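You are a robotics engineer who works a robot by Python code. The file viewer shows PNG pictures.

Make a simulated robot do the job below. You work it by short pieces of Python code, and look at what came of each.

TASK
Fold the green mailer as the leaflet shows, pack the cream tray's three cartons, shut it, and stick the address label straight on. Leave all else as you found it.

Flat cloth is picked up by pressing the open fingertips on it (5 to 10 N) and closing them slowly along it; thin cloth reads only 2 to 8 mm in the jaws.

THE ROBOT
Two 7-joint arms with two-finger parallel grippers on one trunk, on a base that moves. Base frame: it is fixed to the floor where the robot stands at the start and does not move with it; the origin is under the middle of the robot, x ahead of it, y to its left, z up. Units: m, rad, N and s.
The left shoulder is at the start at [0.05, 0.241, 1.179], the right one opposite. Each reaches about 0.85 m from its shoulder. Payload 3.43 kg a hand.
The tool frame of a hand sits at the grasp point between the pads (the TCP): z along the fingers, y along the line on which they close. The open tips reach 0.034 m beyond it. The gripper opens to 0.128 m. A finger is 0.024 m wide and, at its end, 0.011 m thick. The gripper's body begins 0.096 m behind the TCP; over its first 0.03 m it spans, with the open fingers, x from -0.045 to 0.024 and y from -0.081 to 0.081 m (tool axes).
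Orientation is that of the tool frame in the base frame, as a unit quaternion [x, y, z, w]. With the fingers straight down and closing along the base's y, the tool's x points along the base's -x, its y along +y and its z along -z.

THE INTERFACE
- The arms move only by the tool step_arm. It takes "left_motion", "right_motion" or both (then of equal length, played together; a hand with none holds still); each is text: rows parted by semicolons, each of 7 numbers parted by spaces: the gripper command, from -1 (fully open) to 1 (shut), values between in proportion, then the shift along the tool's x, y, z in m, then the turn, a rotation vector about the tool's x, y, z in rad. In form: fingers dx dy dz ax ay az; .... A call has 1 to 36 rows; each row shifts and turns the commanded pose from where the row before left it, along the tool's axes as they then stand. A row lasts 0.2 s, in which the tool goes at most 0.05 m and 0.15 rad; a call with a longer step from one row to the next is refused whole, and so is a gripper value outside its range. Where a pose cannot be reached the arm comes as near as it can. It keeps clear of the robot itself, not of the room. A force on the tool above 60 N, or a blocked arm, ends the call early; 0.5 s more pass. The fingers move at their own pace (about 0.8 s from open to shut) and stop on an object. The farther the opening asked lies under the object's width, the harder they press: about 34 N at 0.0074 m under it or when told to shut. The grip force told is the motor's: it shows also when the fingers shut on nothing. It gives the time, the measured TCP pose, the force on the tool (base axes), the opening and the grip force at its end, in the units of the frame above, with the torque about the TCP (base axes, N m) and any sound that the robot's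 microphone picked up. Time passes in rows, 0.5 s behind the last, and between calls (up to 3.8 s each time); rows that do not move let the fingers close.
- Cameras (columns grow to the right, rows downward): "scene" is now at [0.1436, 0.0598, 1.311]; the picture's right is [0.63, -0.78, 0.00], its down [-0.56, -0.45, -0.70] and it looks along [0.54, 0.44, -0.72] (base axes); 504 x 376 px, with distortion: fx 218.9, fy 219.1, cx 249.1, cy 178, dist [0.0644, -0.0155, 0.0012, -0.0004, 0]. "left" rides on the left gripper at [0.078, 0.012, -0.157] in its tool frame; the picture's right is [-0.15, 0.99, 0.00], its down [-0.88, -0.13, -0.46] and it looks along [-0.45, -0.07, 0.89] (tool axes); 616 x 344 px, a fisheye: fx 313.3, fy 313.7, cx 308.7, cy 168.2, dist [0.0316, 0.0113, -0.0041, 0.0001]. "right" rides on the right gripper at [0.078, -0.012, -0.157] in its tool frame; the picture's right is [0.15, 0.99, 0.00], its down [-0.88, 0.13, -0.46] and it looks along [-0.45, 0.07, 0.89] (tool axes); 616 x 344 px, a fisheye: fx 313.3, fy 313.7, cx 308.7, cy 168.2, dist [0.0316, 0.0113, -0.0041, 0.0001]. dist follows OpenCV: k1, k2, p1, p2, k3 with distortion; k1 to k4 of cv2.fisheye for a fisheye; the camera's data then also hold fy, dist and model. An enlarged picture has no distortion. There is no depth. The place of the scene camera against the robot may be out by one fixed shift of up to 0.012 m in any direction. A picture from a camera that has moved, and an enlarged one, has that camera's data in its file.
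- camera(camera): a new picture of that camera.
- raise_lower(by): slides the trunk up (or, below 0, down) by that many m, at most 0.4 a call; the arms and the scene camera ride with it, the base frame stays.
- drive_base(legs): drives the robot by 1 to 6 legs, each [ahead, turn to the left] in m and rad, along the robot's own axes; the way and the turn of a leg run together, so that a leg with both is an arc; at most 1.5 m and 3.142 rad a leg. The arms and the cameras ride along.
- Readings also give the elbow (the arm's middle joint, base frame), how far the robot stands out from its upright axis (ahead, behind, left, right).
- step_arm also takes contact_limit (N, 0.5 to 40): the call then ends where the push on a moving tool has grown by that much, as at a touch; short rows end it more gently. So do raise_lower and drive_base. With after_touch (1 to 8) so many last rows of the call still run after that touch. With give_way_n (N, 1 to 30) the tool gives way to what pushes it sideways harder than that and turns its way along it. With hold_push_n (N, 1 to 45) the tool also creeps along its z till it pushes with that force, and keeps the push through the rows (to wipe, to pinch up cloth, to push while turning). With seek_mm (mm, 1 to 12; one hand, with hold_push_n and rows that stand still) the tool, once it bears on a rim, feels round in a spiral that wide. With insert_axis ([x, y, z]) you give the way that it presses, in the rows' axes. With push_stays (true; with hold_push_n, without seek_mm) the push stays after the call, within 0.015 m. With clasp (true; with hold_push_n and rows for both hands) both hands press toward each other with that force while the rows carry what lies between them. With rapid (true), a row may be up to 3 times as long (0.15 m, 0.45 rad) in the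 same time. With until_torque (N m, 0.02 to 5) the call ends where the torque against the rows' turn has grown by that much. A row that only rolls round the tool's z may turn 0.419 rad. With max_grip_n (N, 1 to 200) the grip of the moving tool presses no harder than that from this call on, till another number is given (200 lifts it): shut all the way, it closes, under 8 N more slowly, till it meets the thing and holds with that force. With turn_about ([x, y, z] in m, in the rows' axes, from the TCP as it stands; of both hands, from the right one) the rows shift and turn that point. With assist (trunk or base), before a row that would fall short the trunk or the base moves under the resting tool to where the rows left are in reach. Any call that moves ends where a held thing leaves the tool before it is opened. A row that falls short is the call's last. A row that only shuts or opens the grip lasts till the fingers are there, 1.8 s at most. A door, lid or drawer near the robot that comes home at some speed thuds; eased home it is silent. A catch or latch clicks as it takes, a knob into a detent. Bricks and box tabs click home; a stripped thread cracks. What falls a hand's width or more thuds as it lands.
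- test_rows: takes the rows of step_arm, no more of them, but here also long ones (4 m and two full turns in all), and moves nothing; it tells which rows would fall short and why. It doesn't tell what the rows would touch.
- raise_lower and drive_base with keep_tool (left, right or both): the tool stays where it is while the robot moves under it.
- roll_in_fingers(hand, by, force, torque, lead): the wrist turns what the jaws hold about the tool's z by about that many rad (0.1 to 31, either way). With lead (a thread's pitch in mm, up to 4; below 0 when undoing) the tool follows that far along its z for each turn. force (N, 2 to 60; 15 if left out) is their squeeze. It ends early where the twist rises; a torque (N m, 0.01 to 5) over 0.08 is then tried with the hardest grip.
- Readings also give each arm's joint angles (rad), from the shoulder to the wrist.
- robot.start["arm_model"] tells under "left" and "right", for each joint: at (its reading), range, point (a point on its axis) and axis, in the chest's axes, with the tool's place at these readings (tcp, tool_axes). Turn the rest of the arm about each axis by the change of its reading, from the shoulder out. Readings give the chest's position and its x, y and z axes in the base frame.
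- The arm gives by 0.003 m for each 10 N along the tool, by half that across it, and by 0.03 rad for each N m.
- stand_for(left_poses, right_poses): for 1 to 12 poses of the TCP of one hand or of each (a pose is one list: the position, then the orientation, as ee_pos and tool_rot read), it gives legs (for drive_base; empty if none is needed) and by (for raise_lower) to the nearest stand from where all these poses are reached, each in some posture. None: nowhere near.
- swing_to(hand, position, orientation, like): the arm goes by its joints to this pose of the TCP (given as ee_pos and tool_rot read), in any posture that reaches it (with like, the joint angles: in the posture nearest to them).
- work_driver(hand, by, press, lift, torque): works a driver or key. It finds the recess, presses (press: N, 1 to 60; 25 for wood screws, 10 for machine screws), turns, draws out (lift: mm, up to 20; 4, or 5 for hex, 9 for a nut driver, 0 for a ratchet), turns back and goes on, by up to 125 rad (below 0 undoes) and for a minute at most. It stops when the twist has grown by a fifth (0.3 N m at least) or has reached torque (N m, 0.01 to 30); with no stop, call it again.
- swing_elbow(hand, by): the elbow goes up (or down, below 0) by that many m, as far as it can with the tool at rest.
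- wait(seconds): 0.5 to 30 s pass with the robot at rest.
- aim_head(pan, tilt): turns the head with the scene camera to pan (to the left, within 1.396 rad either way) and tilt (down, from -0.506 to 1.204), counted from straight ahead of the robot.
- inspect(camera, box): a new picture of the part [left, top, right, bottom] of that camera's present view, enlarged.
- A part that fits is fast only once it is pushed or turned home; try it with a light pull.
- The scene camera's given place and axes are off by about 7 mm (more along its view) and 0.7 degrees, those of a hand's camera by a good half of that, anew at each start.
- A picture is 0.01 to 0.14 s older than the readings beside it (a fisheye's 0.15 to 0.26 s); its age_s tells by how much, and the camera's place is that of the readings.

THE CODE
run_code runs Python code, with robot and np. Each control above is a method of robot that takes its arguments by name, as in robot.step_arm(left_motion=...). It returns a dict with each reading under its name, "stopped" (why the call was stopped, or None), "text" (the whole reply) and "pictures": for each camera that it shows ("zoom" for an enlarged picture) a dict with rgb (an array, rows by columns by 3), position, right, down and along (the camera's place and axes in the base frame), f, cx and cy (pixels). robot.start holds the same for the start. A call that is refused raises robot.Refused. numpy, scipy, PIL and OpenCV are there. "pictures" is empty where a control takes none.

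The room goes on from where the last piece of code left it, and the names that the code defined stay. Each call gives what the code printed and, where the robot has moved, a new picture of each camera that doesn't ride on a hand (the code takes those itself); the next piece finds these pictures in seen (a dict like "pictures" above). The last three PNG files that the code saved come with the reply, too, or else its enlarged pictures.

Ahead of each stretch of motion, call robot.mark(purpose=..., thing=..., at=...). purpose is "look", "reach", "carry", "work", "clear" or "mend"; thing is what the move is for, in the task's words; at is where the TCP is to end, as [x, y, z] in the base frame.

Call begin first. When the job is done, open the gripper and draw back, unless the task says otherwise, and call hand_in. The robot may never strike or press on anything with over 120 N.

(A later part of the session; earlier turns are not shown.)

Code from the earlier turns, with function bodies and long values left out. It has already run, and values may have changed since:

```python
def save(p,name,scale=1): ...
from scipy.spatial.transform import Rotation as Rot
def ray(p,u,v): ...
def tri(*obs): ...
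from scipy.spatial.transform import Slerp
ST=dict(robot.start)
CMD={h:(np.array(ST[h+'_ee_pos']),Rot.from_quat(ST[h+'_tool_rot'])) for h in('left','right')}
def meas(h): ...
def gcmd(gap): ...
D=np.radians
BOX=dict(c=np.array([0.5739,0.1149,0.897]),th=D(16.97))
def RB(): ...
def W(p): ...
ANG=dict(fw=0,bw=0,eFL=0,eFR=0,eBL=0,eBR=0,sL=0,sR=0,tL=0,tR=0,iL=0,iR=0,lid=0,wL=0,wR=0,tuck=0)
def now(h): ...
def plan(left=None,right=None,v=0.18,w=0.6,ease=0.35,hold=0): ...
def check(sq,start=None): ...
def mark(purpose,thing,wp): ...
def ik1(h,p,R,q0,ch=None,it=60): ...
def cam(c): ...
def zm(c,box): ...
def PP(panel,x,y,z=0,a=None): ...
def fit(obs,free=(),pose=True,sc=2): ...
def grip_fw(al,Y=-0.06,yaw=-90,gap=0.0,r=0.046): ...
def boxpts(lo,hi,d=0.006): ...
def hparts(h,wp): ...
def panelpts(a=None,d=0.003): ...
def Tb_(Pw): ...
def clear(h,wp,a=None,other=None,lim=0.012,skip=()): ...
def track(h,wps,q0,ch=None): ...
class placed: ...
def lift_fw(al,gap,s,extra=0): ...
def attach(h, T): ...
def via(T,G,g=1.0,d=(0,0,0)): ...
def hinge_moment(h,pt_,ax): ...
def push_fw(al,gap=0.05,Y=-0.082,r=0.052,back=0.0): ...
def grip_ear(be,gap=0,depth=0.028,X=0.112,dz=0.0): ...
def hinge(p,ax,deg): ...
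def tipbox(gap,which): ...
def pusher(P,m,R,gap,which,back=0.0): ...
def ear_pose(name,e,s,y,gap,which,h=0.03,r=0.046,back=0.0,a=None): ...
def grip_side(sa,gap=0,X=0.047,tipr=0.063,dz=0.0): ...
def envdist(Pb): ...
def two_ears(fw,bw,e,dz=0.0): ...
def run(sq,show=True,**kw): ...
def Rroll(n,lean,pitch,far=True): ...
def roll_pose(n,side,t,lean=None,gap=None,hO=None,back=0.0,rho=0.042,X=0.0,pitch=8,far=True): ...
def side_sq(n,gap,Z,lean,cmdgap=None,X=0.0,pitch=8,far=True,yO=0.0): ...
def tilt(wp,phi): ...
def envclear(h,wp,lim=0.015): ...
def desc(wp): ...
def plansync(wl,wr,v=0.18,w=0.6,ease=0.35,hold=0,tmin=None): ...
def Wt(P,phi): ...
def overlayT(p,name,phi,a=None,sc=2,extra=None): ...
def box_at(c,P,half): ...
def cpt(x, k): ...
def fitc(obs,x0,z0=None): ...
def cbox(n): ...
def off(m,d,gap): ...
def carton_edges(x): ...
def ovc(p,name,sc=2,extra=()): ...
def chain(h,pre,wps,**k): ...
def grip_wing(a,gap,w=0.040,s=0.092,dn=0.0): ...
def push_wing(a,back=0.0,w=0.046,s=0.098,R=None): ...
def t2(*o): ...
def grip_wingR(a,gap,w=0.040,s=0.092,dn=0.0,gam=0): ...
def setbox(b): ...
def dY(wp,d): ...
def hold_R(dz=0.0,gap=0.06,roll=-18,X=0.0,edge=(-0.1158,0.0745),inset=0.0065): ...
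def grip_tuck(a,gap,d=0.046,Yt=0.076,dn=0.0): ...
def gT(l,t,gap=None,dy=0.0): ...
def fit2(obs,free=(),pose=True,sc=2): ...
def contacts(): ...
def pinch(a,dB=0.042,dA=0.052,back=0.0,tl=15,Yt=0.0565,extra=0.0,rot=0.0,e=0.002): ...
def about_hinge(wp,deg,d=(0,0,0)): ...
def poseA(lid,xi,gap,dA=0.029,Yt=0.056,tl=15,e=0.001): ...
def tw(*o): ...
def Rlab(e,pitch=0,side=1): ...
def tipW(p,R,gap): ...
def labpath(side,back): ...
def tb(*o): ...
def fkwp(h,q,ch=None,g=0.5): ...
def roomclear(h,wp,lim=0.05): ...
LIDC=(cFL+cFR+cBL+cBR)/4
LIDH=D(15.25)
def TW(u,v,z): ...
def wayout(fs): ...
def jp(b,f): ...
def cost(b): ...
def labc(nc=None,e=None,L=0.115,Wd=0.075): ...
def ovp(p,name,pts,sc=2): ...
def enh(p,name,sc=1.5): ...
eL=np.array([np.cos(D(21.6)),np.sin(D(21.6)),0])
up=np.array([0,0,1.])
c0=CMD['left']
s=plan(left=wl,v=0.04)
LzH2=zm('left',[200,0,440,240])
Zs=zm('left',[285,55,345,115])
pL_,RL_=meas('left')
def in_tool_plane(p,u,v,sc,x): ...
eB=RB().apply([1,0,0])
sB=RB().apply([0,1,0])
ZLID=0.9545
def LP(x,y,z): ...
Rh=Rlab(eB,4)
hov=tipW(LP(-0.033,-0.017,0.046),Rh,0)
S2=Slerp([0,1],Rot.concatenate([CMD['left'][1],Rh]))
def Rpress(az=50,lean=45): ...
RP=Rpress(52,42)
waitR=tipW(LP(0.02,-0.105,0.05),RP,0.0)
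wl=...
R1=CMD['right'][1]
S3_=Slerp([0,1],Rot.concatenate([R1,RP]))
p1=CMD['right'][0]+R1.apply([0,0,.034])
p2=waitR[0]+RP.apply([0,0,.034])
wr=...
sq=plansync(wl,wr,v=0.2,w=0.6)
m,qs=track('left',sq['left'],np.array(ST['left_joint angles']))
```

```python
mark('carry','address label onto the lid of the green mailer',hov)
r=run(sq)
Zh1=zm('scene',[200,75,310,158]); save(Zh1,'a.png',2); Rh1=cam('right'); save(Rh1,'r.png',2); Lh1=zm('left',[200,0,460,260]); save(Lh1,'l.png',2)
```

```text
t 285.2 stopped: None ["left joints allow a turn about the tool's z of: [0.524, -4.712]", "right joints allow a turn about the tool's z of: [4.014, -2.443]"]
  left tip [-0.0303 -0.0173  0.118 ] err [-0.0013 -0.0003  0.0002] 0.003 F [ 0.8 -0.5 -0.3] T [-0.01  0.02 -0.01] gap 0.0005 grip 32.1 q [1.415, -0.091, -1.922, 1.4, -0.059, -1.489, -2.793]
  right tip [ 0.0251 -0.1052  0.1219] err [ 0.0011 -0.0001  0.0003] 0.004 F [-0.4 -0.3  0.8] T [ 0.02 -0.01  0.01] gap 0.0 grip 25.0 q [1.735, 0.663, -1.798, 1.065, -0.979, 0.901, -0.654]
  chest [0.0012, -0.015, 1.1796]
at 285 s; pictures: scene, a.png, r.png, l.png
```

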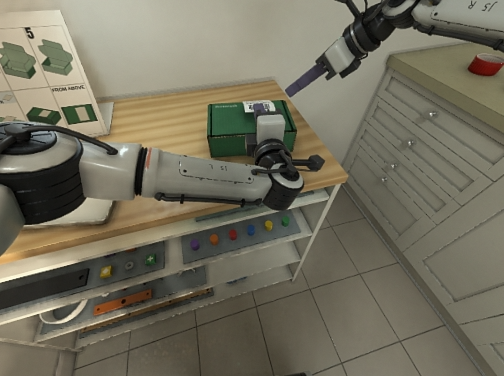

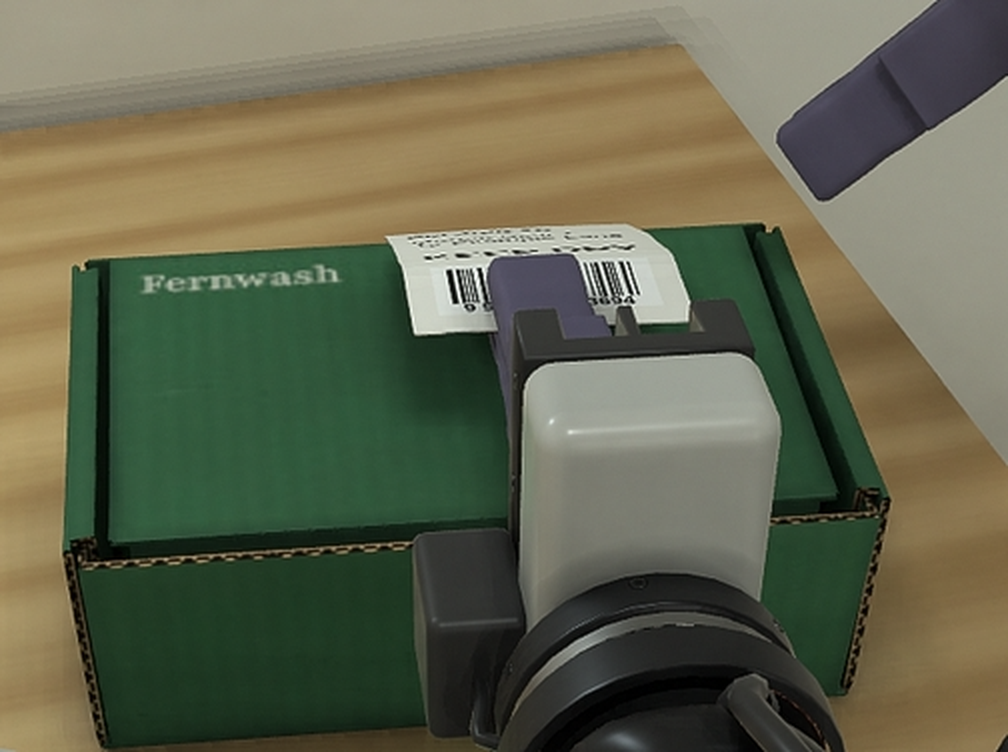

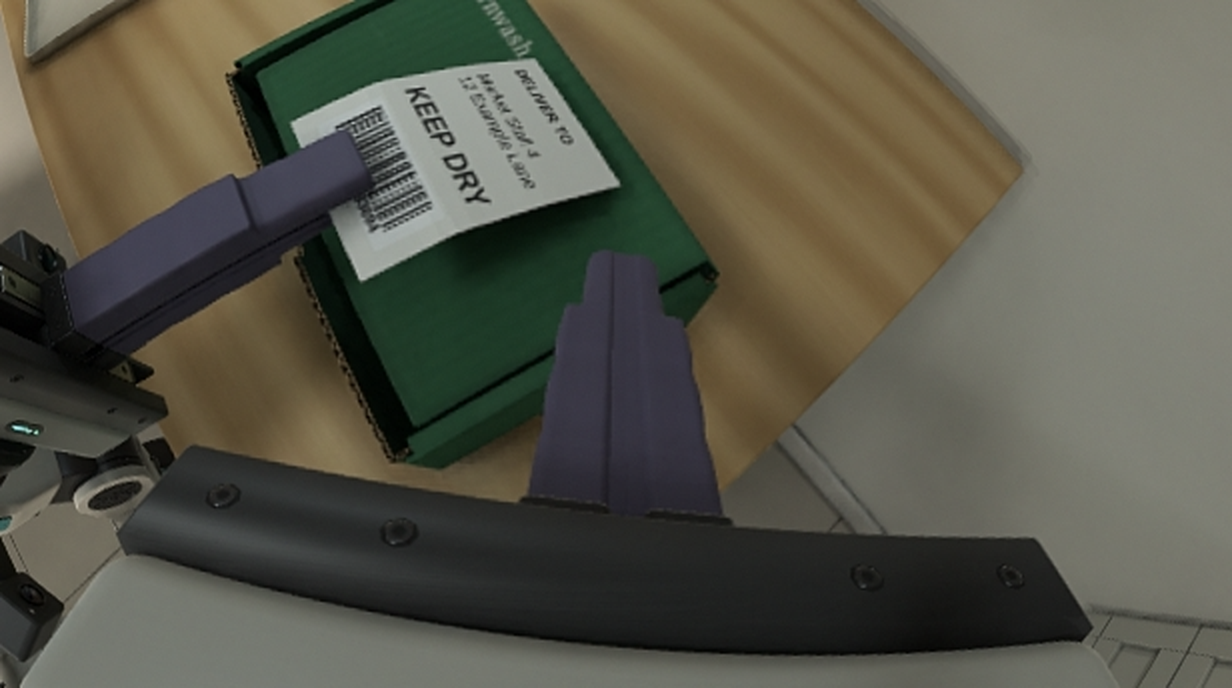

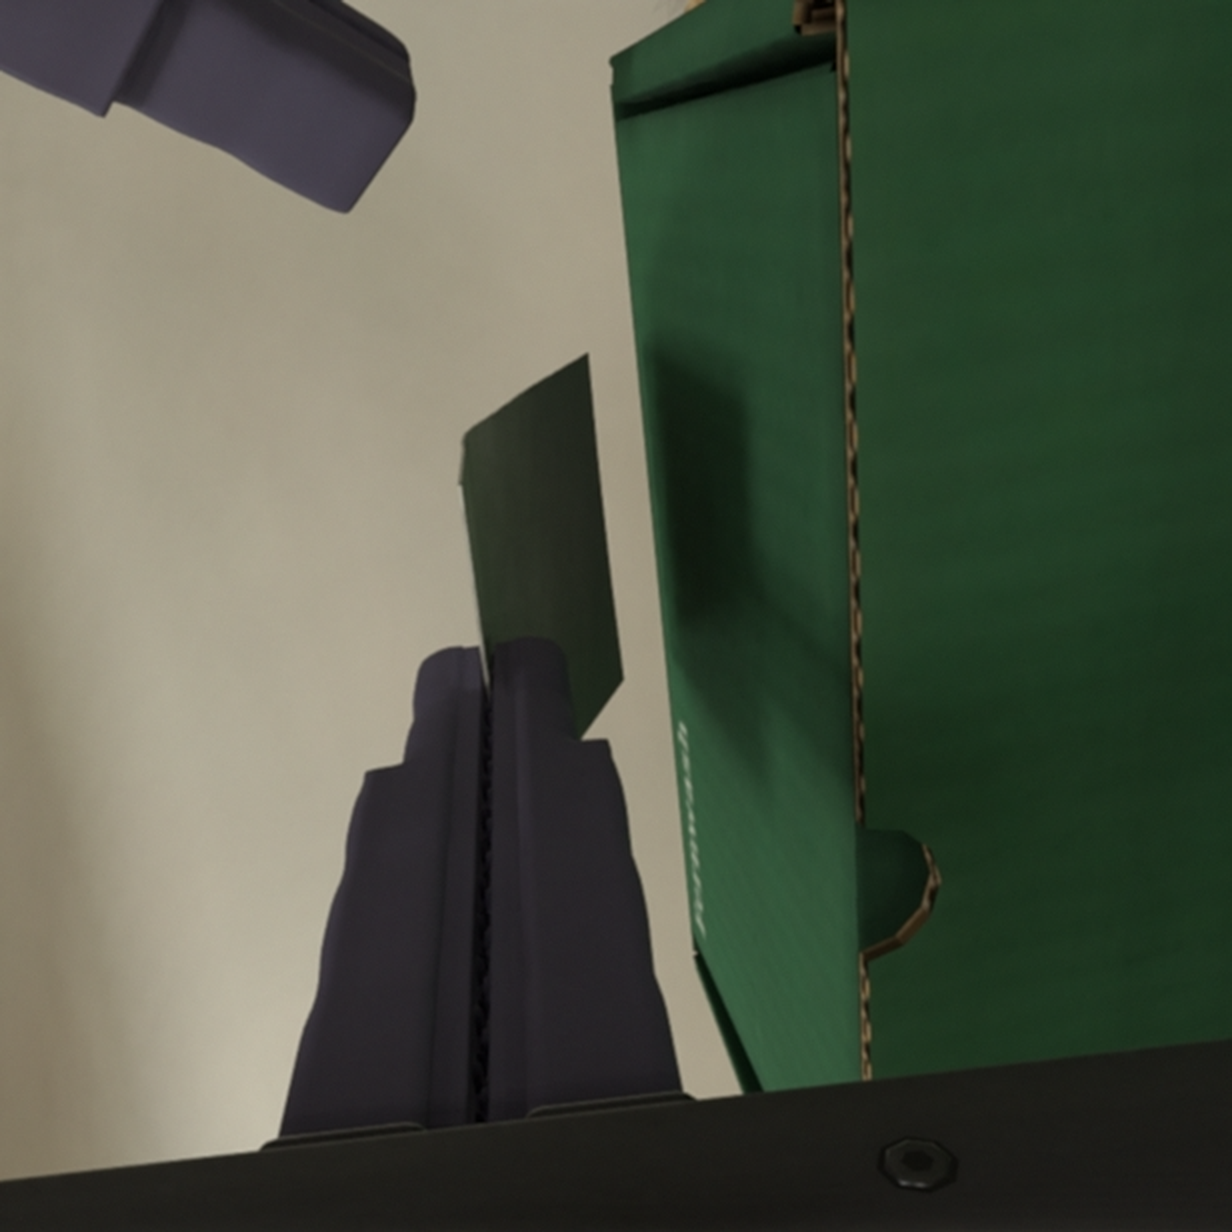

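```python
Rh2=zm('right',[110,0,370,240]); save(Rh2,'r.png',2)
```

```text
at 285 s; pictures: r.png
```

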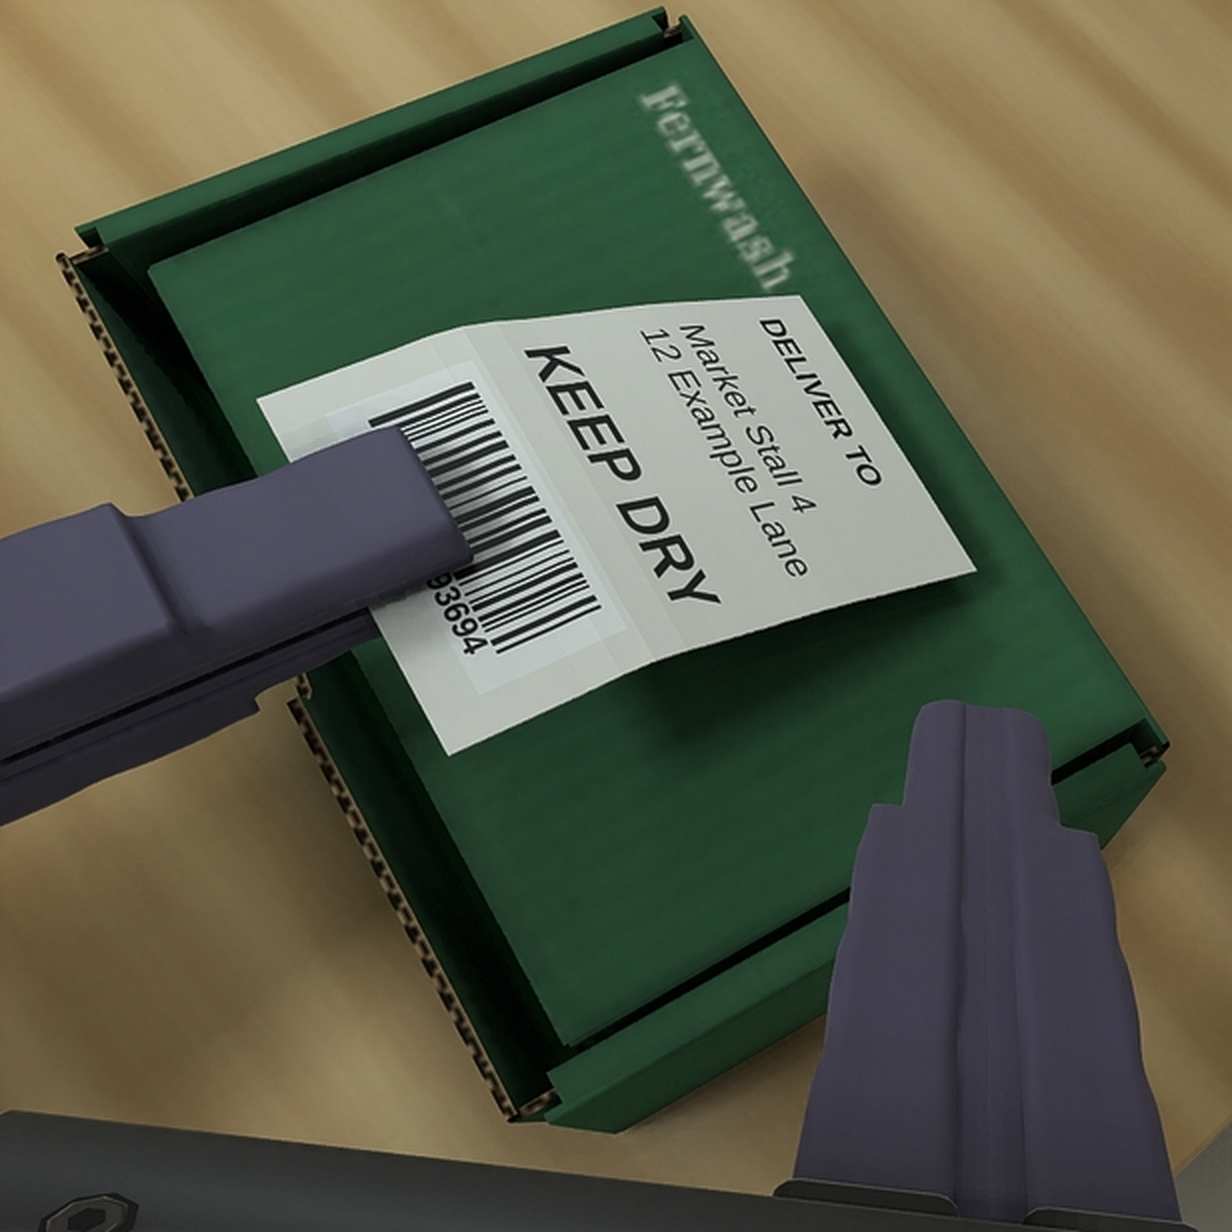

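```python
def tl_(nm,*o):
    P,e=tri(*[(p,(u+.5)/2-.5,(v+.5)/2-.5) for p,u,v in o]); q=RB().inv().apply(P-LP(0,0,0)); print(nm,q,np.round(np.array(e)*1000,1)); return q
for use in('all','sr'):
    print(use); f=(lambda *o:o) if use=='all' else (lambda *o:o[:2])
    l_fl=tl_('lid FL',*f((Rh2,148,268),(Zh1,110,543))); l_fr=tl_('lid FR',*f((Rh2,567,1045),(Zh1,836,496),(Lh1,830,65)))
    l_bl=tl_('lid BL',*f((Rh2,697,38),(Zh1,109,260),(Lh1,695,952))); l_br=tl_('lid BR',*f((Rh2,1147,718),(Zh1,745,225),(Lh1,616,121)))
    a_nl=tl_('lab NL',*f((Rh2,257,400),(Zh1,414,335))); a_nr=tl_('lab NR',*f((Rh2,449,755),(Zh1,688,322),(Lh1,460,484)))
    a_fl=tl_('lab FL',*f((Rh2,800,296),(Zh1,386,237),(Lh1,623,679))); a_fr=tl_('lab FR',*f((Rh2,976,570),(Zh1,629,224),(Lh1,588,354)))
    c=(l_fl+l_fr+l_bl+l_br)/4; e=l_bl+l_br-l_fl-l_fr; s_=l_fl+l_bl-l_fr-l_br
    print('lid centre',c,'yaw %.2f %.2f'%(np.degrees(np.arctan2(e[1],e[0])),np.degrees(np.arctan2(-s_[0],s_[1]))),'len',np.linalg.norm(e)/2,np.linalg.norm(s_)/2)
    e=a_fl+a_fr-a_nl-a_nr; s_=a_nl+a_fl-a_nr-a_fr
    print('label far mid',(a_fl+a_fr)/2,'near mid',(a_nl+a_nr)/2,'yaw %.2f %.2f'%(np.degrees(np.arctan2(e[1],e[0])),np.degrees(np.arctan2(-s_[0],s_[1]))),'len',np.linalg.norm(e)/2,np.linalg.norm(s_)/2)
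print('tip',RB().inv().apply(meas('left')[0]+meas('left')[1].apply([0,0,.034])-LP(0,0,0)))
```

```text
all
lid FL [-0.0669  0.1021 -0.004 ] [0.2 0.2]
lid FR [-0.067  -0.1015 -0.0051] [0.9 1.6 2.2]
lid BL [ 0.0713  0.1054 -0.0006] [3.  3.7 5.9]
lid BR [ 0.0728 -0.1025 -0.0007] [0.7 2.6 3.1]
lab NL [-0.0537  0.0156  0.0472] [0.3 0.3]
lab NR [-0.0539 -0.0579  0.0448] [1.5 1.5 1.7]
lab FL [0.0535 0.0164 0.0131] [0.7 2.2 2.6]
lab FR [ 0.053  -0.0596  0.0131] [0.7 2.9 3.3]
lid centre [ 0.0026  0.0009 -0.0026] yaw 0.48 0.20 len 0.13906594143696666 0.20579686671479086
label far mid [ 0.0532 -0.0216  0.0131] near mid [-0.0538 -0.0211  0.046 ] yaw -0.25 -0.24 len 0.11196611402562481 0.07471597356376336
sr
lid FL [-0.0669  0.1021 -0.004 ] [0.2 0.2]
lid FR [-0.0669 -0.1026 -0.004 ] [0. 0.]
lid BL [0.073  0.1022 0.0004] [0.7 0.7]
lid BR [ 0.0713 -0.104   0.002 ] [0.1 0.1]
lab NL [-0.0537  0.0156  0.0472] [0.3 0.3]
lab NR [-0.0538 -0.0589  0.0458] [1.1 1.1]
lab FL [0.0532 0.0147 0.0148] [0.3 0.3]
lab FR [ 0.0521 -0.0615  0.0157] [0.2 0.2]
lid centre [ 0.0026 -0.0006 -0.0014] yaw -0.26 -0.23 len 0.13911965947363206 0.20544580182032998
label far mid [ 0.0526 -0.0234  0.0152] near mid [-0.0537 -0.0216  0.0465] yaw -0.95 -0.45 len 0.11087562233625874 0.07532624582548411
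tip [-0.0343 -0.0173  0.0463]
at 285 s; pictures: none, as the robot has not moved
```

```python
err=meas('left')[0]-CMD['left'][0]
eB2=Rot.from_euler('z',D(0.5)).apply(eB)
def lab_pose(x,z,p,gap=0.0,y=-0.0157): 
    q=tipW(LP(x,y,z),Rlab(eB2,p),gap); return (q[0]-err*0.6,q[1],q[2])
wl=[lab_pose(-0.0273,0.038,4),lab_pose(-0.0275,0.0315,4),lab_pose(-0.0312,0.022,7.3),lab_pose(-0.0338,0.013,11)]
def press(x,dz,y=-0.02,R=None):
    R=RP if R is None else R; zs=-0.0014+x*0.03
    return (LP(x,y,zs+dz)-R.apply([-0.0105,0,0.033]),R,1.0)
wr=[now('right'),now('right'),press(0.036,0.035,-0.065),press(0.041,0.014)]
sq=plansync(wl,wr,v=0.06,w=0.3,tmin=[0.4,0.3,0.5,0.6]); print(len(sq['left']),check(sq))
print(clear('left',wl[-1],other=press(0.041,0),lim=0.025),clear('right',press(0.041,0),lim=0.02))
mark('carry','address label onto the lid of the green mailer',wl[-1])
r=run(sq)
Zh1=zm('scene',[200,75,310,158]); save(Zh1,'a.png',2); Rh2=zm('right',[130,40,390,280]); save(Rh2,'r.png',2); Lh1=zm('left',[200,0,460,260]); save(Lh1,'l.png',2)
```

```text
14 every row is in reach
['f+-fw 6', 'f+-lid 6', 'f+-tuck 6', 'f--fw 24', 'f--lid 17', 'f--tuck 24'] ['f+-bw 18', 'f+-lid 1', 'f--lid 1']
t 288.5 stopped: None ["left joints allow a turn about the tool's z of: [0.524, -4.363]", "right joints allow a turn about the tool's z of: [4.014, -2.443]"]
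  left tip [-0.0305 -0.0142  0.0852] err [-0.0015  0.0012  0.0005] 0.005 F [ 0.1 -0.1  0.3] T [-0.03 -0.01  0.  ] gap 0.0005 grip 32.1 q [1.391, -0.087, -1.892, 1.382, 0.03, -1.445, -2.829]
  right tip [ 0.0514 -0.014   0.0903] err [ 0.0012 -0.0006 -0.0014] 0.004 F [-0.6  0.2 -0.5] T [ 0.02 -0.01  0.03] gap 0.0 grip 25.2 q [1.674, 0.407, -1.833, 0.89, -0.972, 0.815, -0.595]
  chest [0.0012, -0.015, 1.1794]
at 288 s; pictures: scene, a.png, r.png, l.png
```

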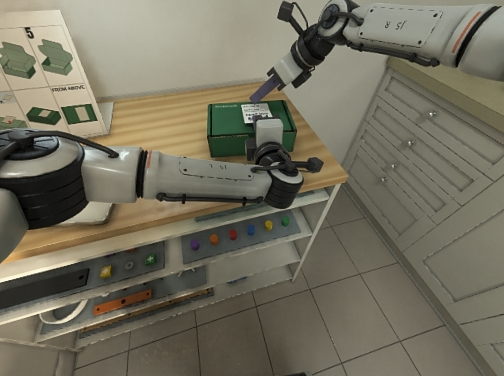

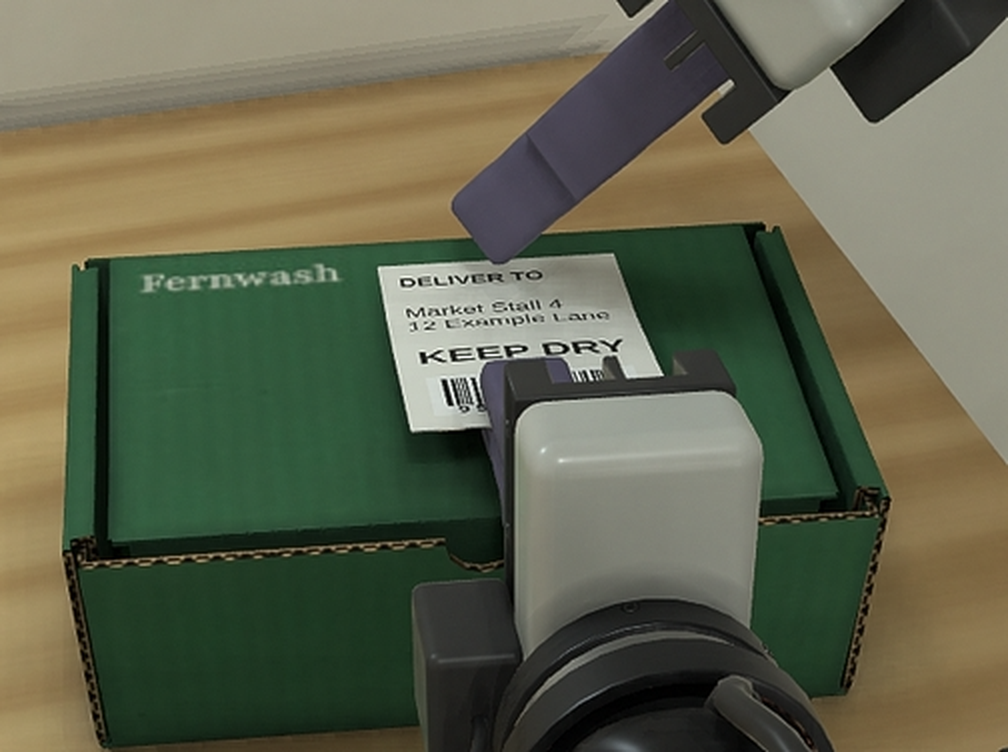

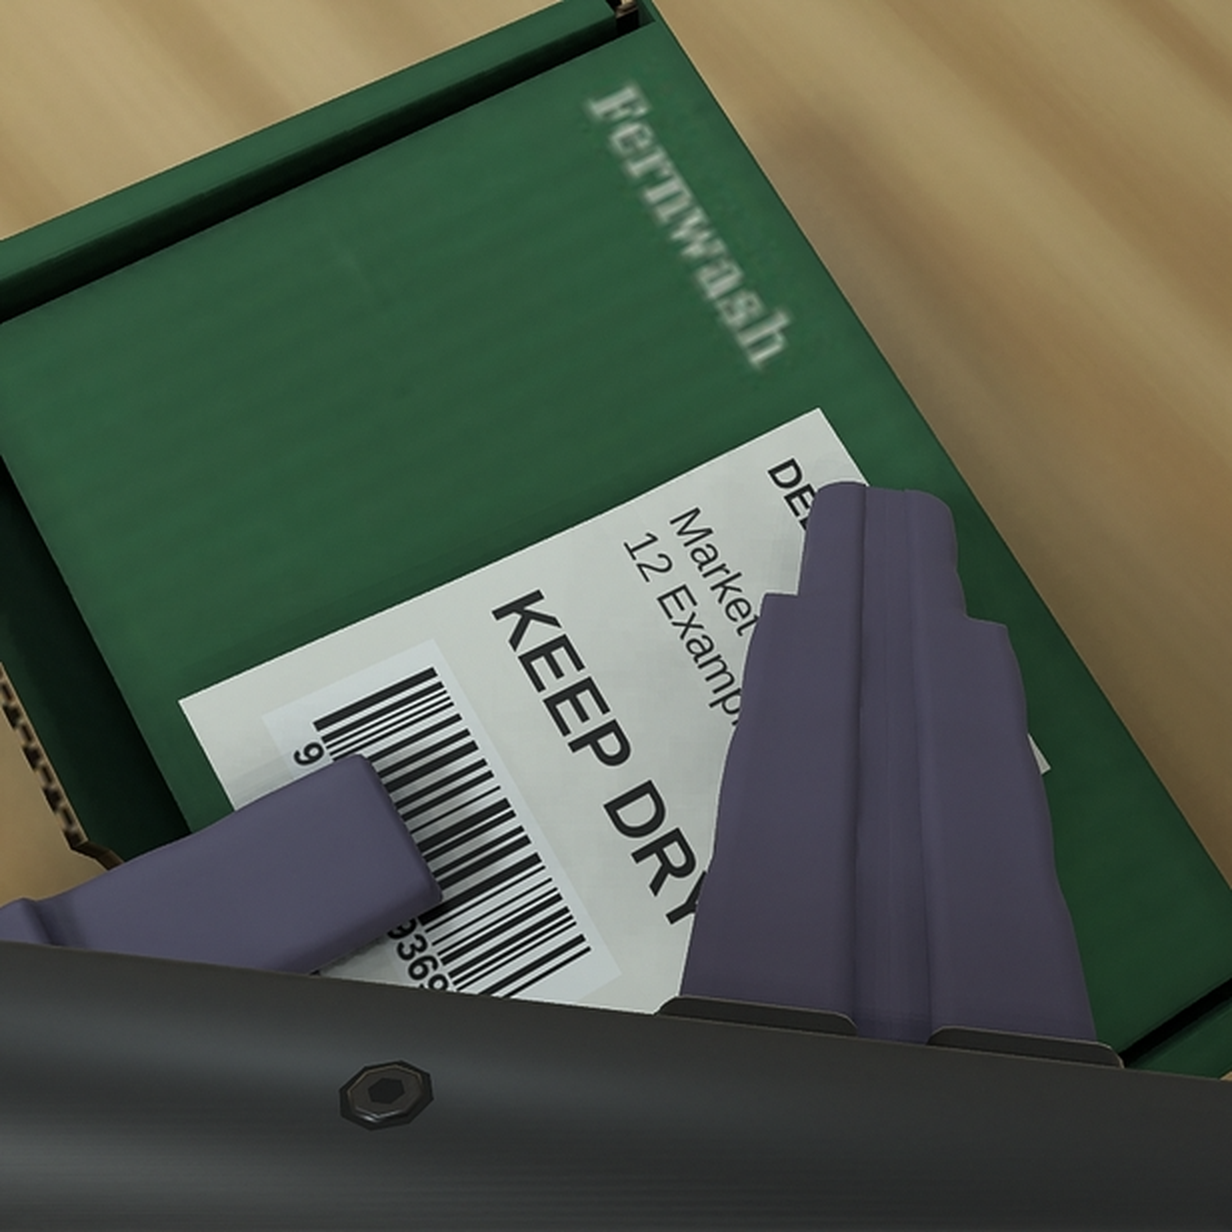

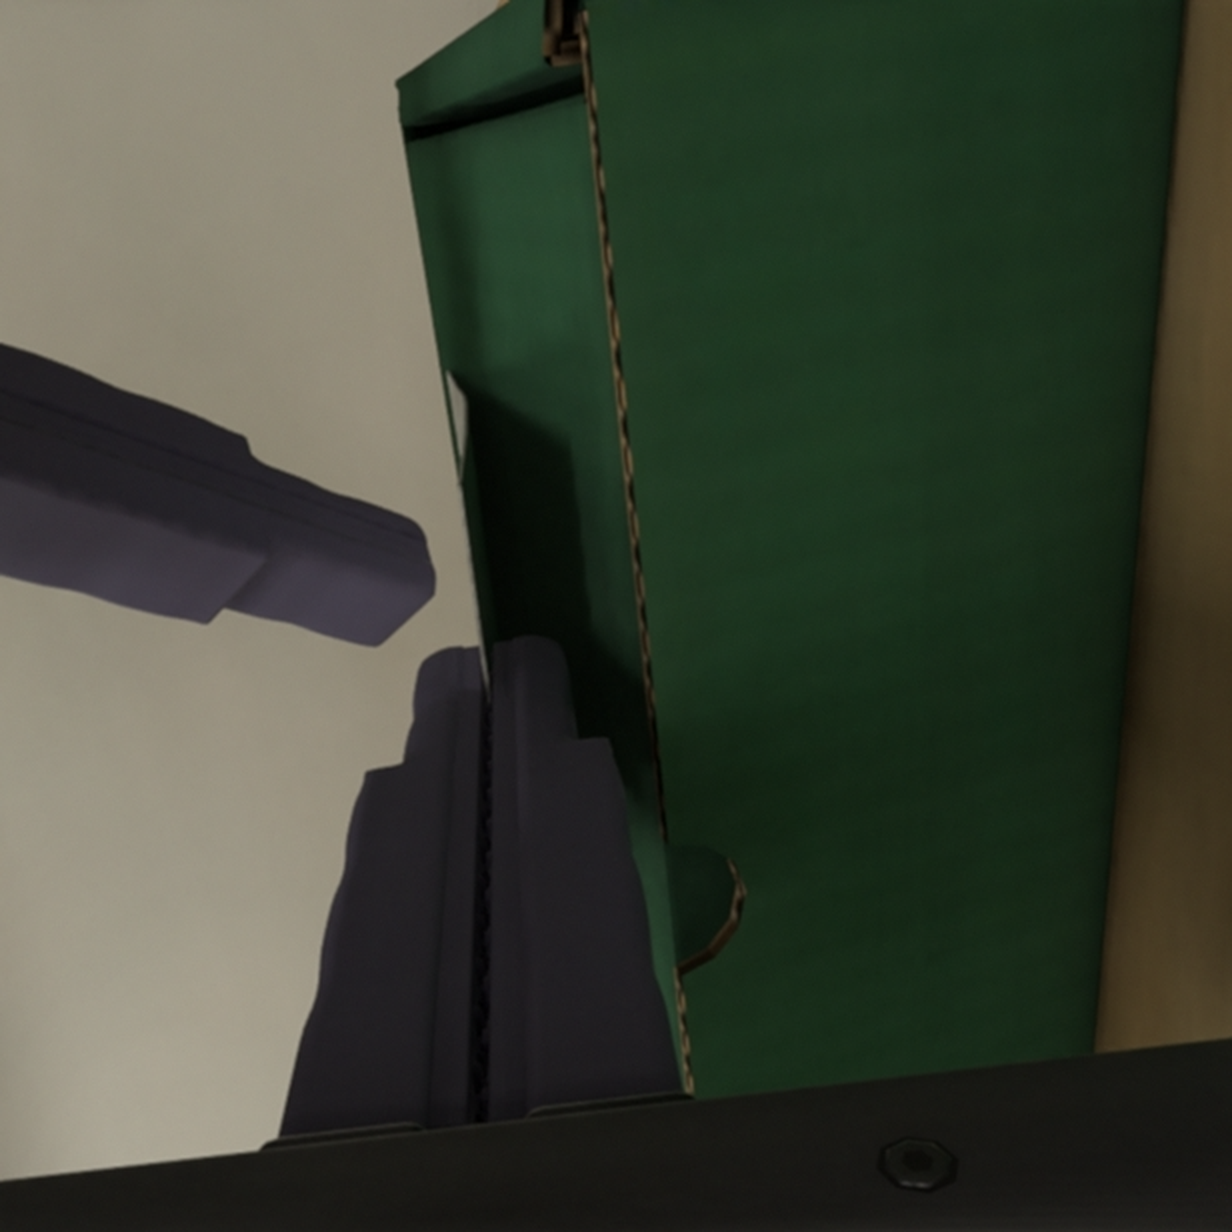

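```python
tl_('farright',(Zh1,613,253),(Rh2,1050,770))
tl_('farleft',(Zh1,377,267),(Rh2,819,408))
tl_('nearleft',(Zh1,411,432),(Rh2,179,701))
tl_('lid BL',(Zh1,109,260),(Rh2,655,22))
save(Zh1,'a.png',2); save(Rh2,'b.png',2); save(cam('left'),'c.png',2)
print(desc(now('left'))); print(desc(now('right')))
```

```text
farright [ 0.0572 -0.058   0.0026] [0.2 0.2]
farleft [0.0573 0.0176 0.0023] [0.1 0.1]
nearleft [-0.0547  0.0173  0.0177] [0.3 0.3]
lid BL [0.0714 0.1022 0.0015] [0.3 0.3]
tip [-0.029  -0.0155  0.0846] z [ 0.9816  0.0086 -0.1908] y [-0.1908 -0.0017 -0.9816] gap 0.0000
tip [ 0.0502 -0.0133  0.0918] z [ 0.412   0.5273 -0.7431] y [ 0.788  -0.6157  0.    ] gap 0.0000
at 288 s; pictures: a.png, b.png, c.png
```

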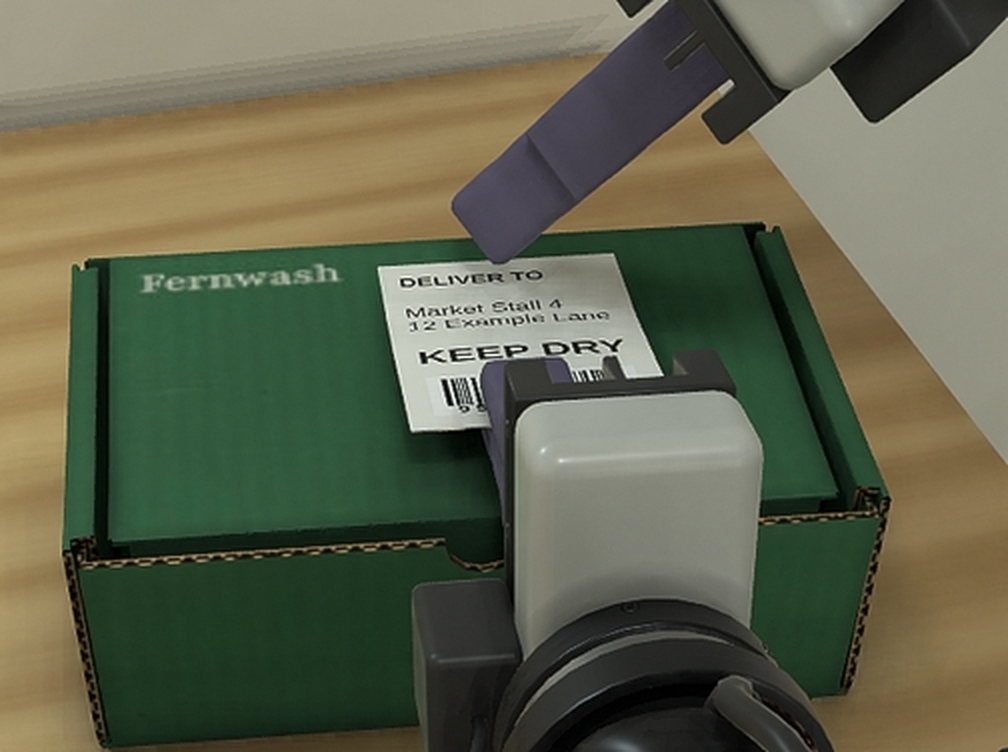

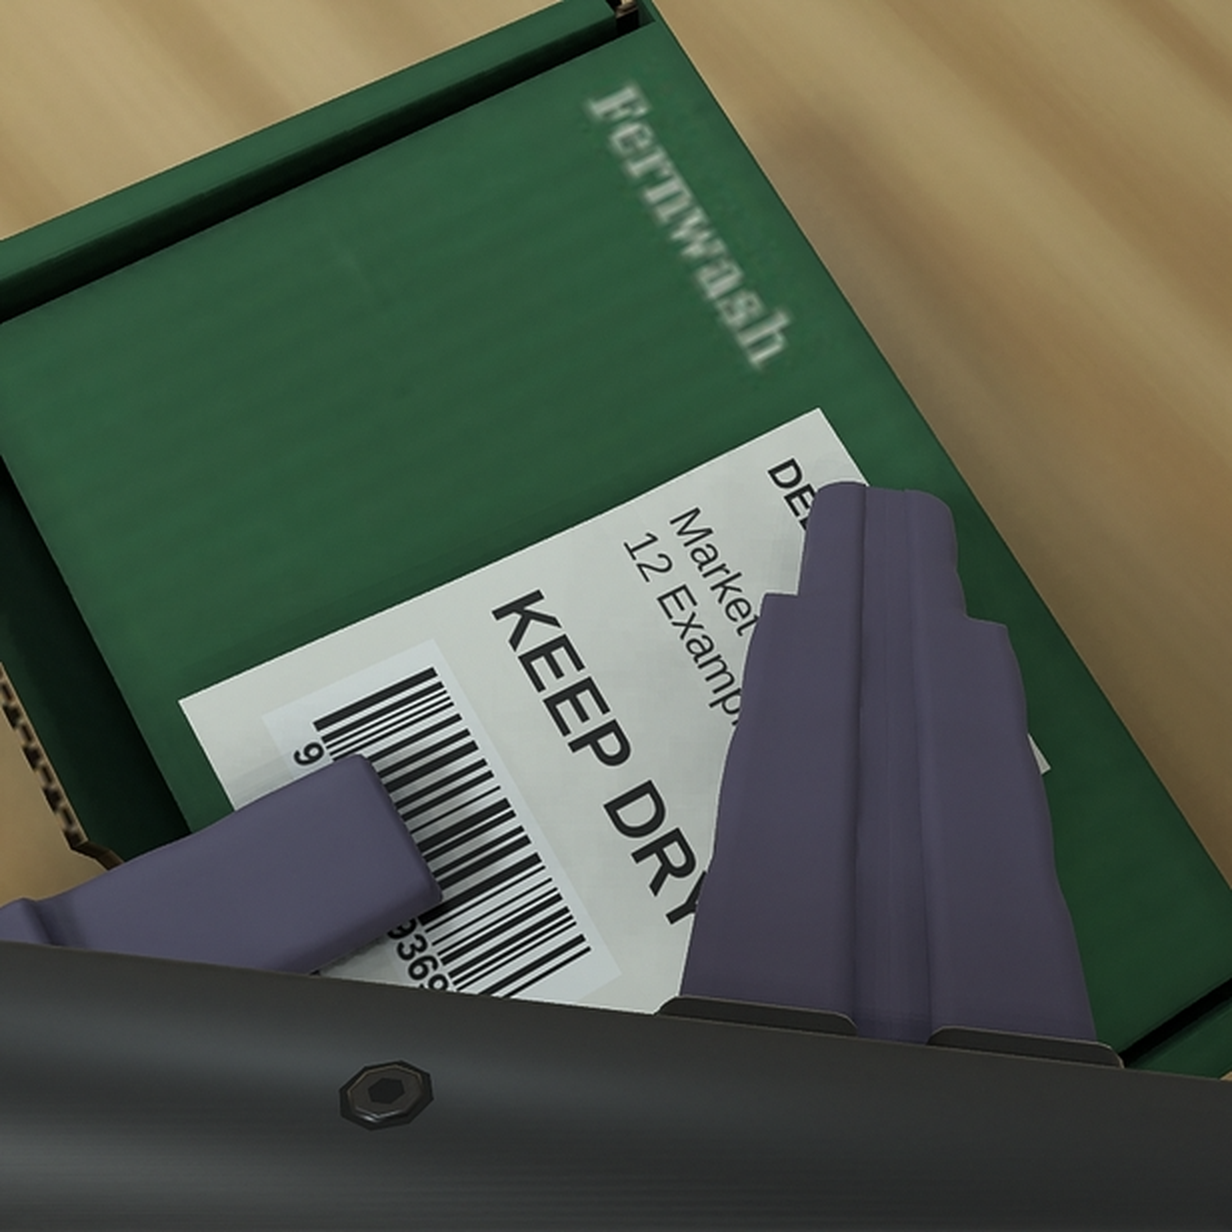

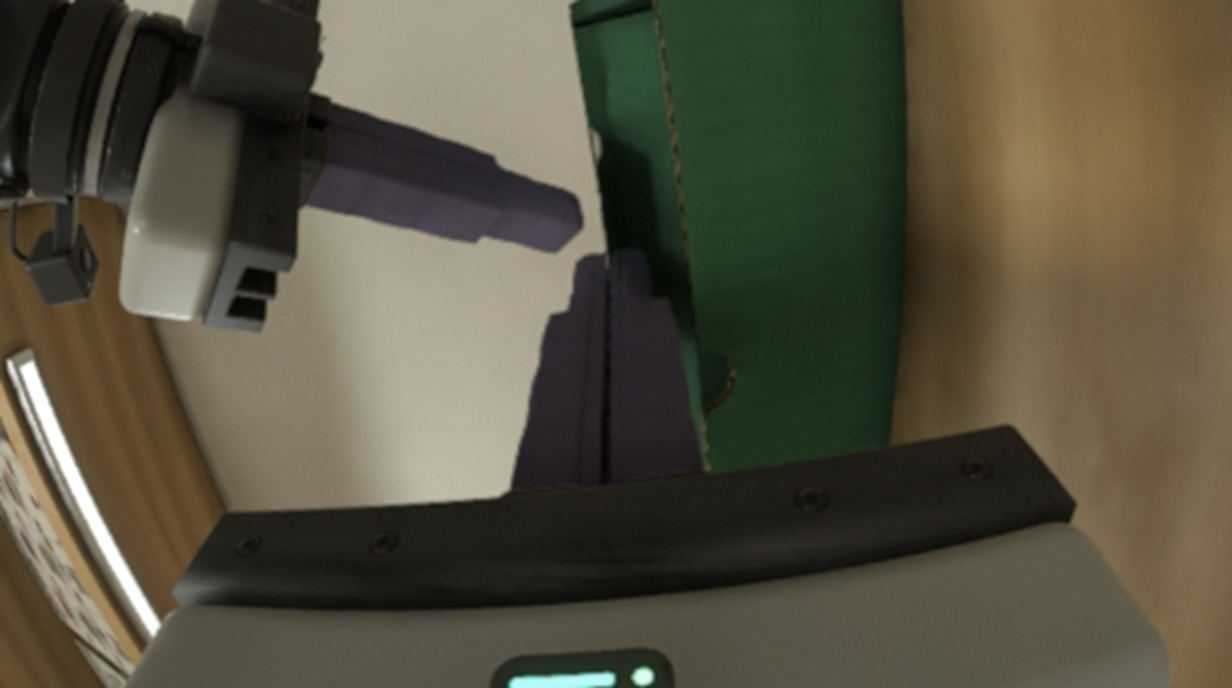

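```python
wp=press(0.040,-0.004)
mark('work','address label',wp)
sq=plan(right=[press(0.040,0.004),wp],v=0.03,hold=3)
print(len(sq['right']))
r=run(sq)
Zi1=zm('scene',[200,120,340,225]) if False else None
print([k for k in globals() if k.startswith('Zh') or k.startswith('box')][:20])
```

```text
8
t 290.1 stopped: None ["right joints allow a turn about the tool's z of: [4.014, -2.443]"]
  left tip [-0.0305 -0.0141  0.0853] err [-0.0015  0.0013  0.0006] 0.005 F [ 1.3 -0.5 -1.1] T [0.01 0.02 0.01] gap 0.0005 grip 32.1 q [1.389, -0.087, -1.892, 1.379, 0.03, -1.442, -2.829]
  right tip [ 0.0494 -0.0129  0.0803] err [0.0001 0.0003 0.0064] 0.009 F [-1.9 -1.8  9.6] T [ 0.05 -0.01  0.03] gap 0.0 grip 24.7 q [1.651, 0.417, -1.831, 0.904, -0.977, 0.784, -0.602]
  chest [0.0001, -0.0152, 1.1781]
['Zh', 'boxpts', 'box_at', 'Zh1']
at 290 s; pictures: scene
```

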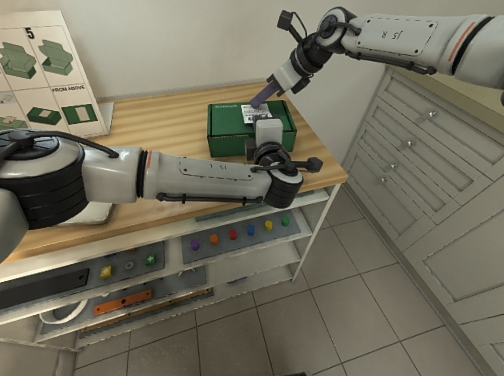

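```python
Zi1=zm('scene',[200,85,305,165]); save(Zi1,'a.png',2); save(cam('left'),'b.png',2)
l0=now('left'); ax=l0[1].apply([0,0,1])
w1=(l0[0]+np.array([0,0,0.003]),l0[1],gcmd(0.0065))
w2=(w1[0]-ax*0.045,l0[1],gcmd(0.0065))
print(desc(w1)); print(desc(w2))
for d,yaw,pit in (((-0.10,0.10,0.07),0,10),((-0.09,0.14,0.08),10,15),((-0.10,0.16,0.08),15,15)):
    Rn=Rot.from_rotvec(up*np.radians(yaw))*Rot.from_rotvec(sB*np.radians(pit))*l0[1]
    w3=(l0[0]+RB().apply(d),Rn,gcmd(0.08))
    s=chain('left',[],[w1],v=0.02)
    s=chain('left',s+[s[-1]]*2,[w2,w3],v=0.15)
    print(desc(w3),len(s)); print(check({'left':s}))
print(ST['left_elbow'] if 'left_elbow' in ST else [k for k in ST])
```

```text
tip [-0.029  -0.0155  0.0876] z [ 0.9816  0.0086 -0.1908] y [-0.1908 -0.0017 -0.9816] gap 0.0065
tip [-0.0732 -0.0159  0.0961] z [ 0.9816  0.0086 -0.1908] y [-0.1908 -0.0017 -0.9816] gap 0.0065
tip [-0.1307  0.0845  0.1489] z [ 0.9335  0.0086 -0.3584] y [-0.3584 -0.0017 -0.9336] gap 0.0800 13
every row is in reach
tip [-0.1224  0.1298  0.1561] z [ 0.8836  0.1645 -0.4384] y [-0.4314 -0.0778 -0.8988] gap 0.0800 14
every row is in reach
tip [-0.133   0.1524  0.1561] z [ 0.8659  0.2409 -0.4384] y [-0.423  -0.1151 -0.8988] gap 0.0800 15
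every row is in reach
[0.2779, 0.2755, 1.1182]
at 290 s; pictures: scene, a.png, b.png
```

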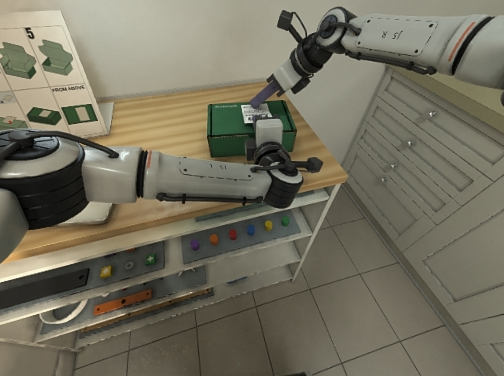

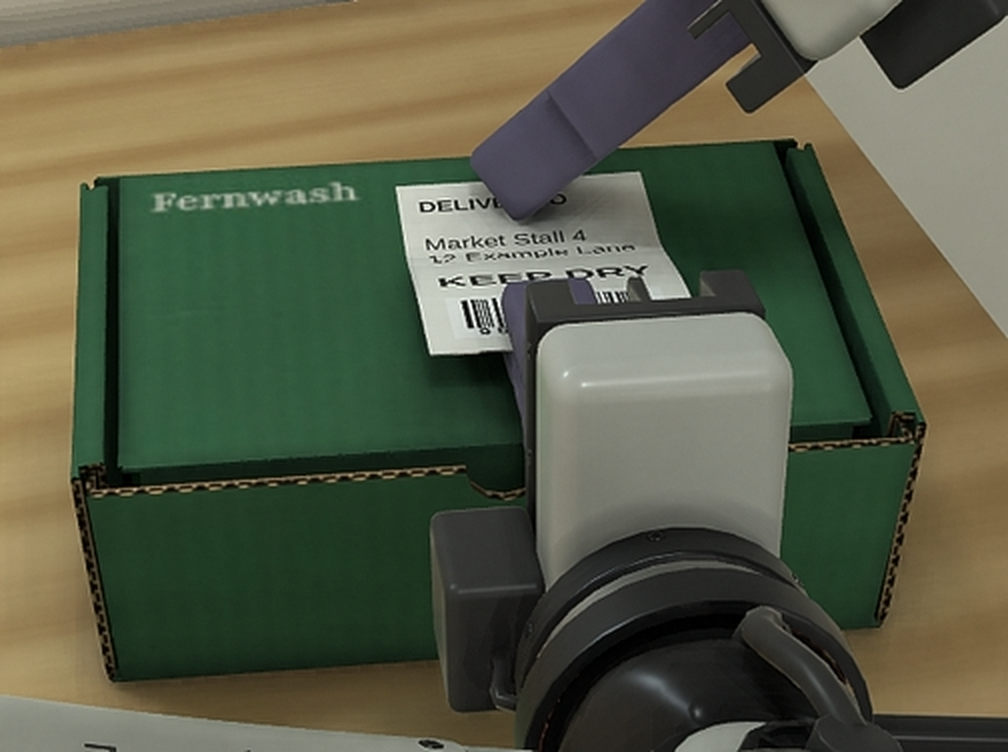

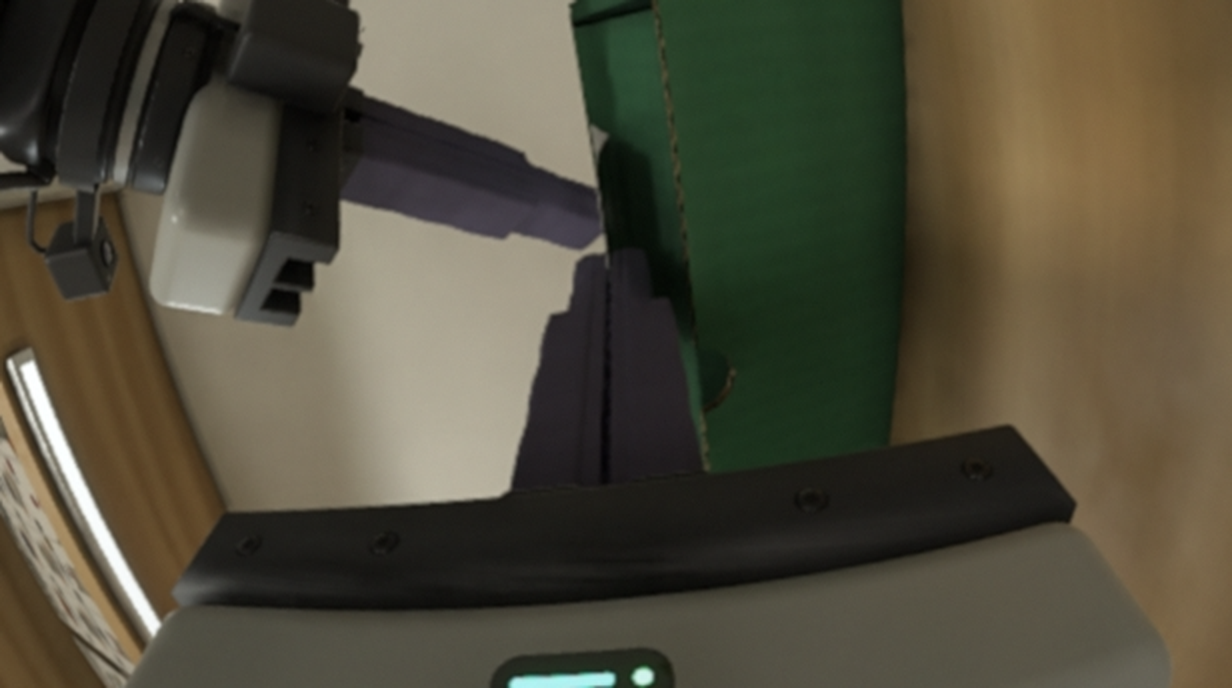

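```python
q0=np.array(ST['left_joint angles'])
cands={}
for tip,yaw,pit in (((-0.10,0.15,0.17),-15,15),((-0.09,0.18,0.17),-20,20),((-0.08,0.20,0.18),-15,25),((-0.11,0.14,0.16),-25,15)):
    Rn=Rot.from_rotvec(up*np.radians(yaw))*Rot.from_rotvec(sB*np.radians(pit))*l0[1]
    w3=(W(np.array(tip))-Rn.apply([0,0,0.034]),Rn,gcmd(0.08))
    w2=(w1[0]-ax*0.045,l0[1],gcmd(0.007))
    s=chain('left',[],[(w1[0],w1[1],gcmd(0.007))],v=0.02)
    s=chain('left',s+[s[-1]]*2,[w2,w3],v=0.15)
    m,qs=track('left',s,q0)
    q,pts=ik1('left',w3[0],w3[1],qs[-1],None,it=120)
    print(tip,yaw,pit,len(s),'margin',m,np.round(qs[-1],2)); print(np.round(pts,3)[[3,5]]); print(check({'left':s}),[roomclear('left',x) for x in s[::3]])
    cands[(yaw,pit)]=(s,w3)
```

```text
(-0.1, 0.15, 0.17) -15 15 15 margin 0.0 [ 1.97  0.67 -2.03  2.18  0.49 -1.03 -3.  ]
[[0.153 0.47  1.268]
 [0.296 0.225 1.171]]
every row is in reach [['body-table 33'], ['body-table 35'], ['body-table 42'], [], []]
(-0.09, 0.18, 0.17) -20 20 16 margin 0.0 [ 2.27  0.67 -2.36  2.11  0.61 -0.66 -3.  ]
[[0.118 0.462 1.33 ]
 [0.31  0.276 1.192]]
every row is in reach [['body-table 33'], ['body-table 35'], ['body-table 42'], [], [], []]
(-0.08, 0.2, 0.18) -15 25 17 margin 0.0 [ 2.45  0.51 -2.52  2.03  0.86 -0.55 -3.  ]
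[[0.115 0.421 1.381]
 [0.326 0.278 1.221]]
every row is in reach [['body-table 33'], ['body-table 35'], ['body-table 42'], [], [], []]
(-0.11, 0.14, 0.16) -25 15 15 margin 0.0 [ 2.04  0.73 -2.17  2.19  0.39 -0.78 -3.  ]
[[0.132 0.48  1.279]
 [0.292 0.254 1.161]]
every row is in reach [['body-table 33'], ['body-table 35'], ['body-table 41'], [], []]
at 290 s; pictures: scene
```

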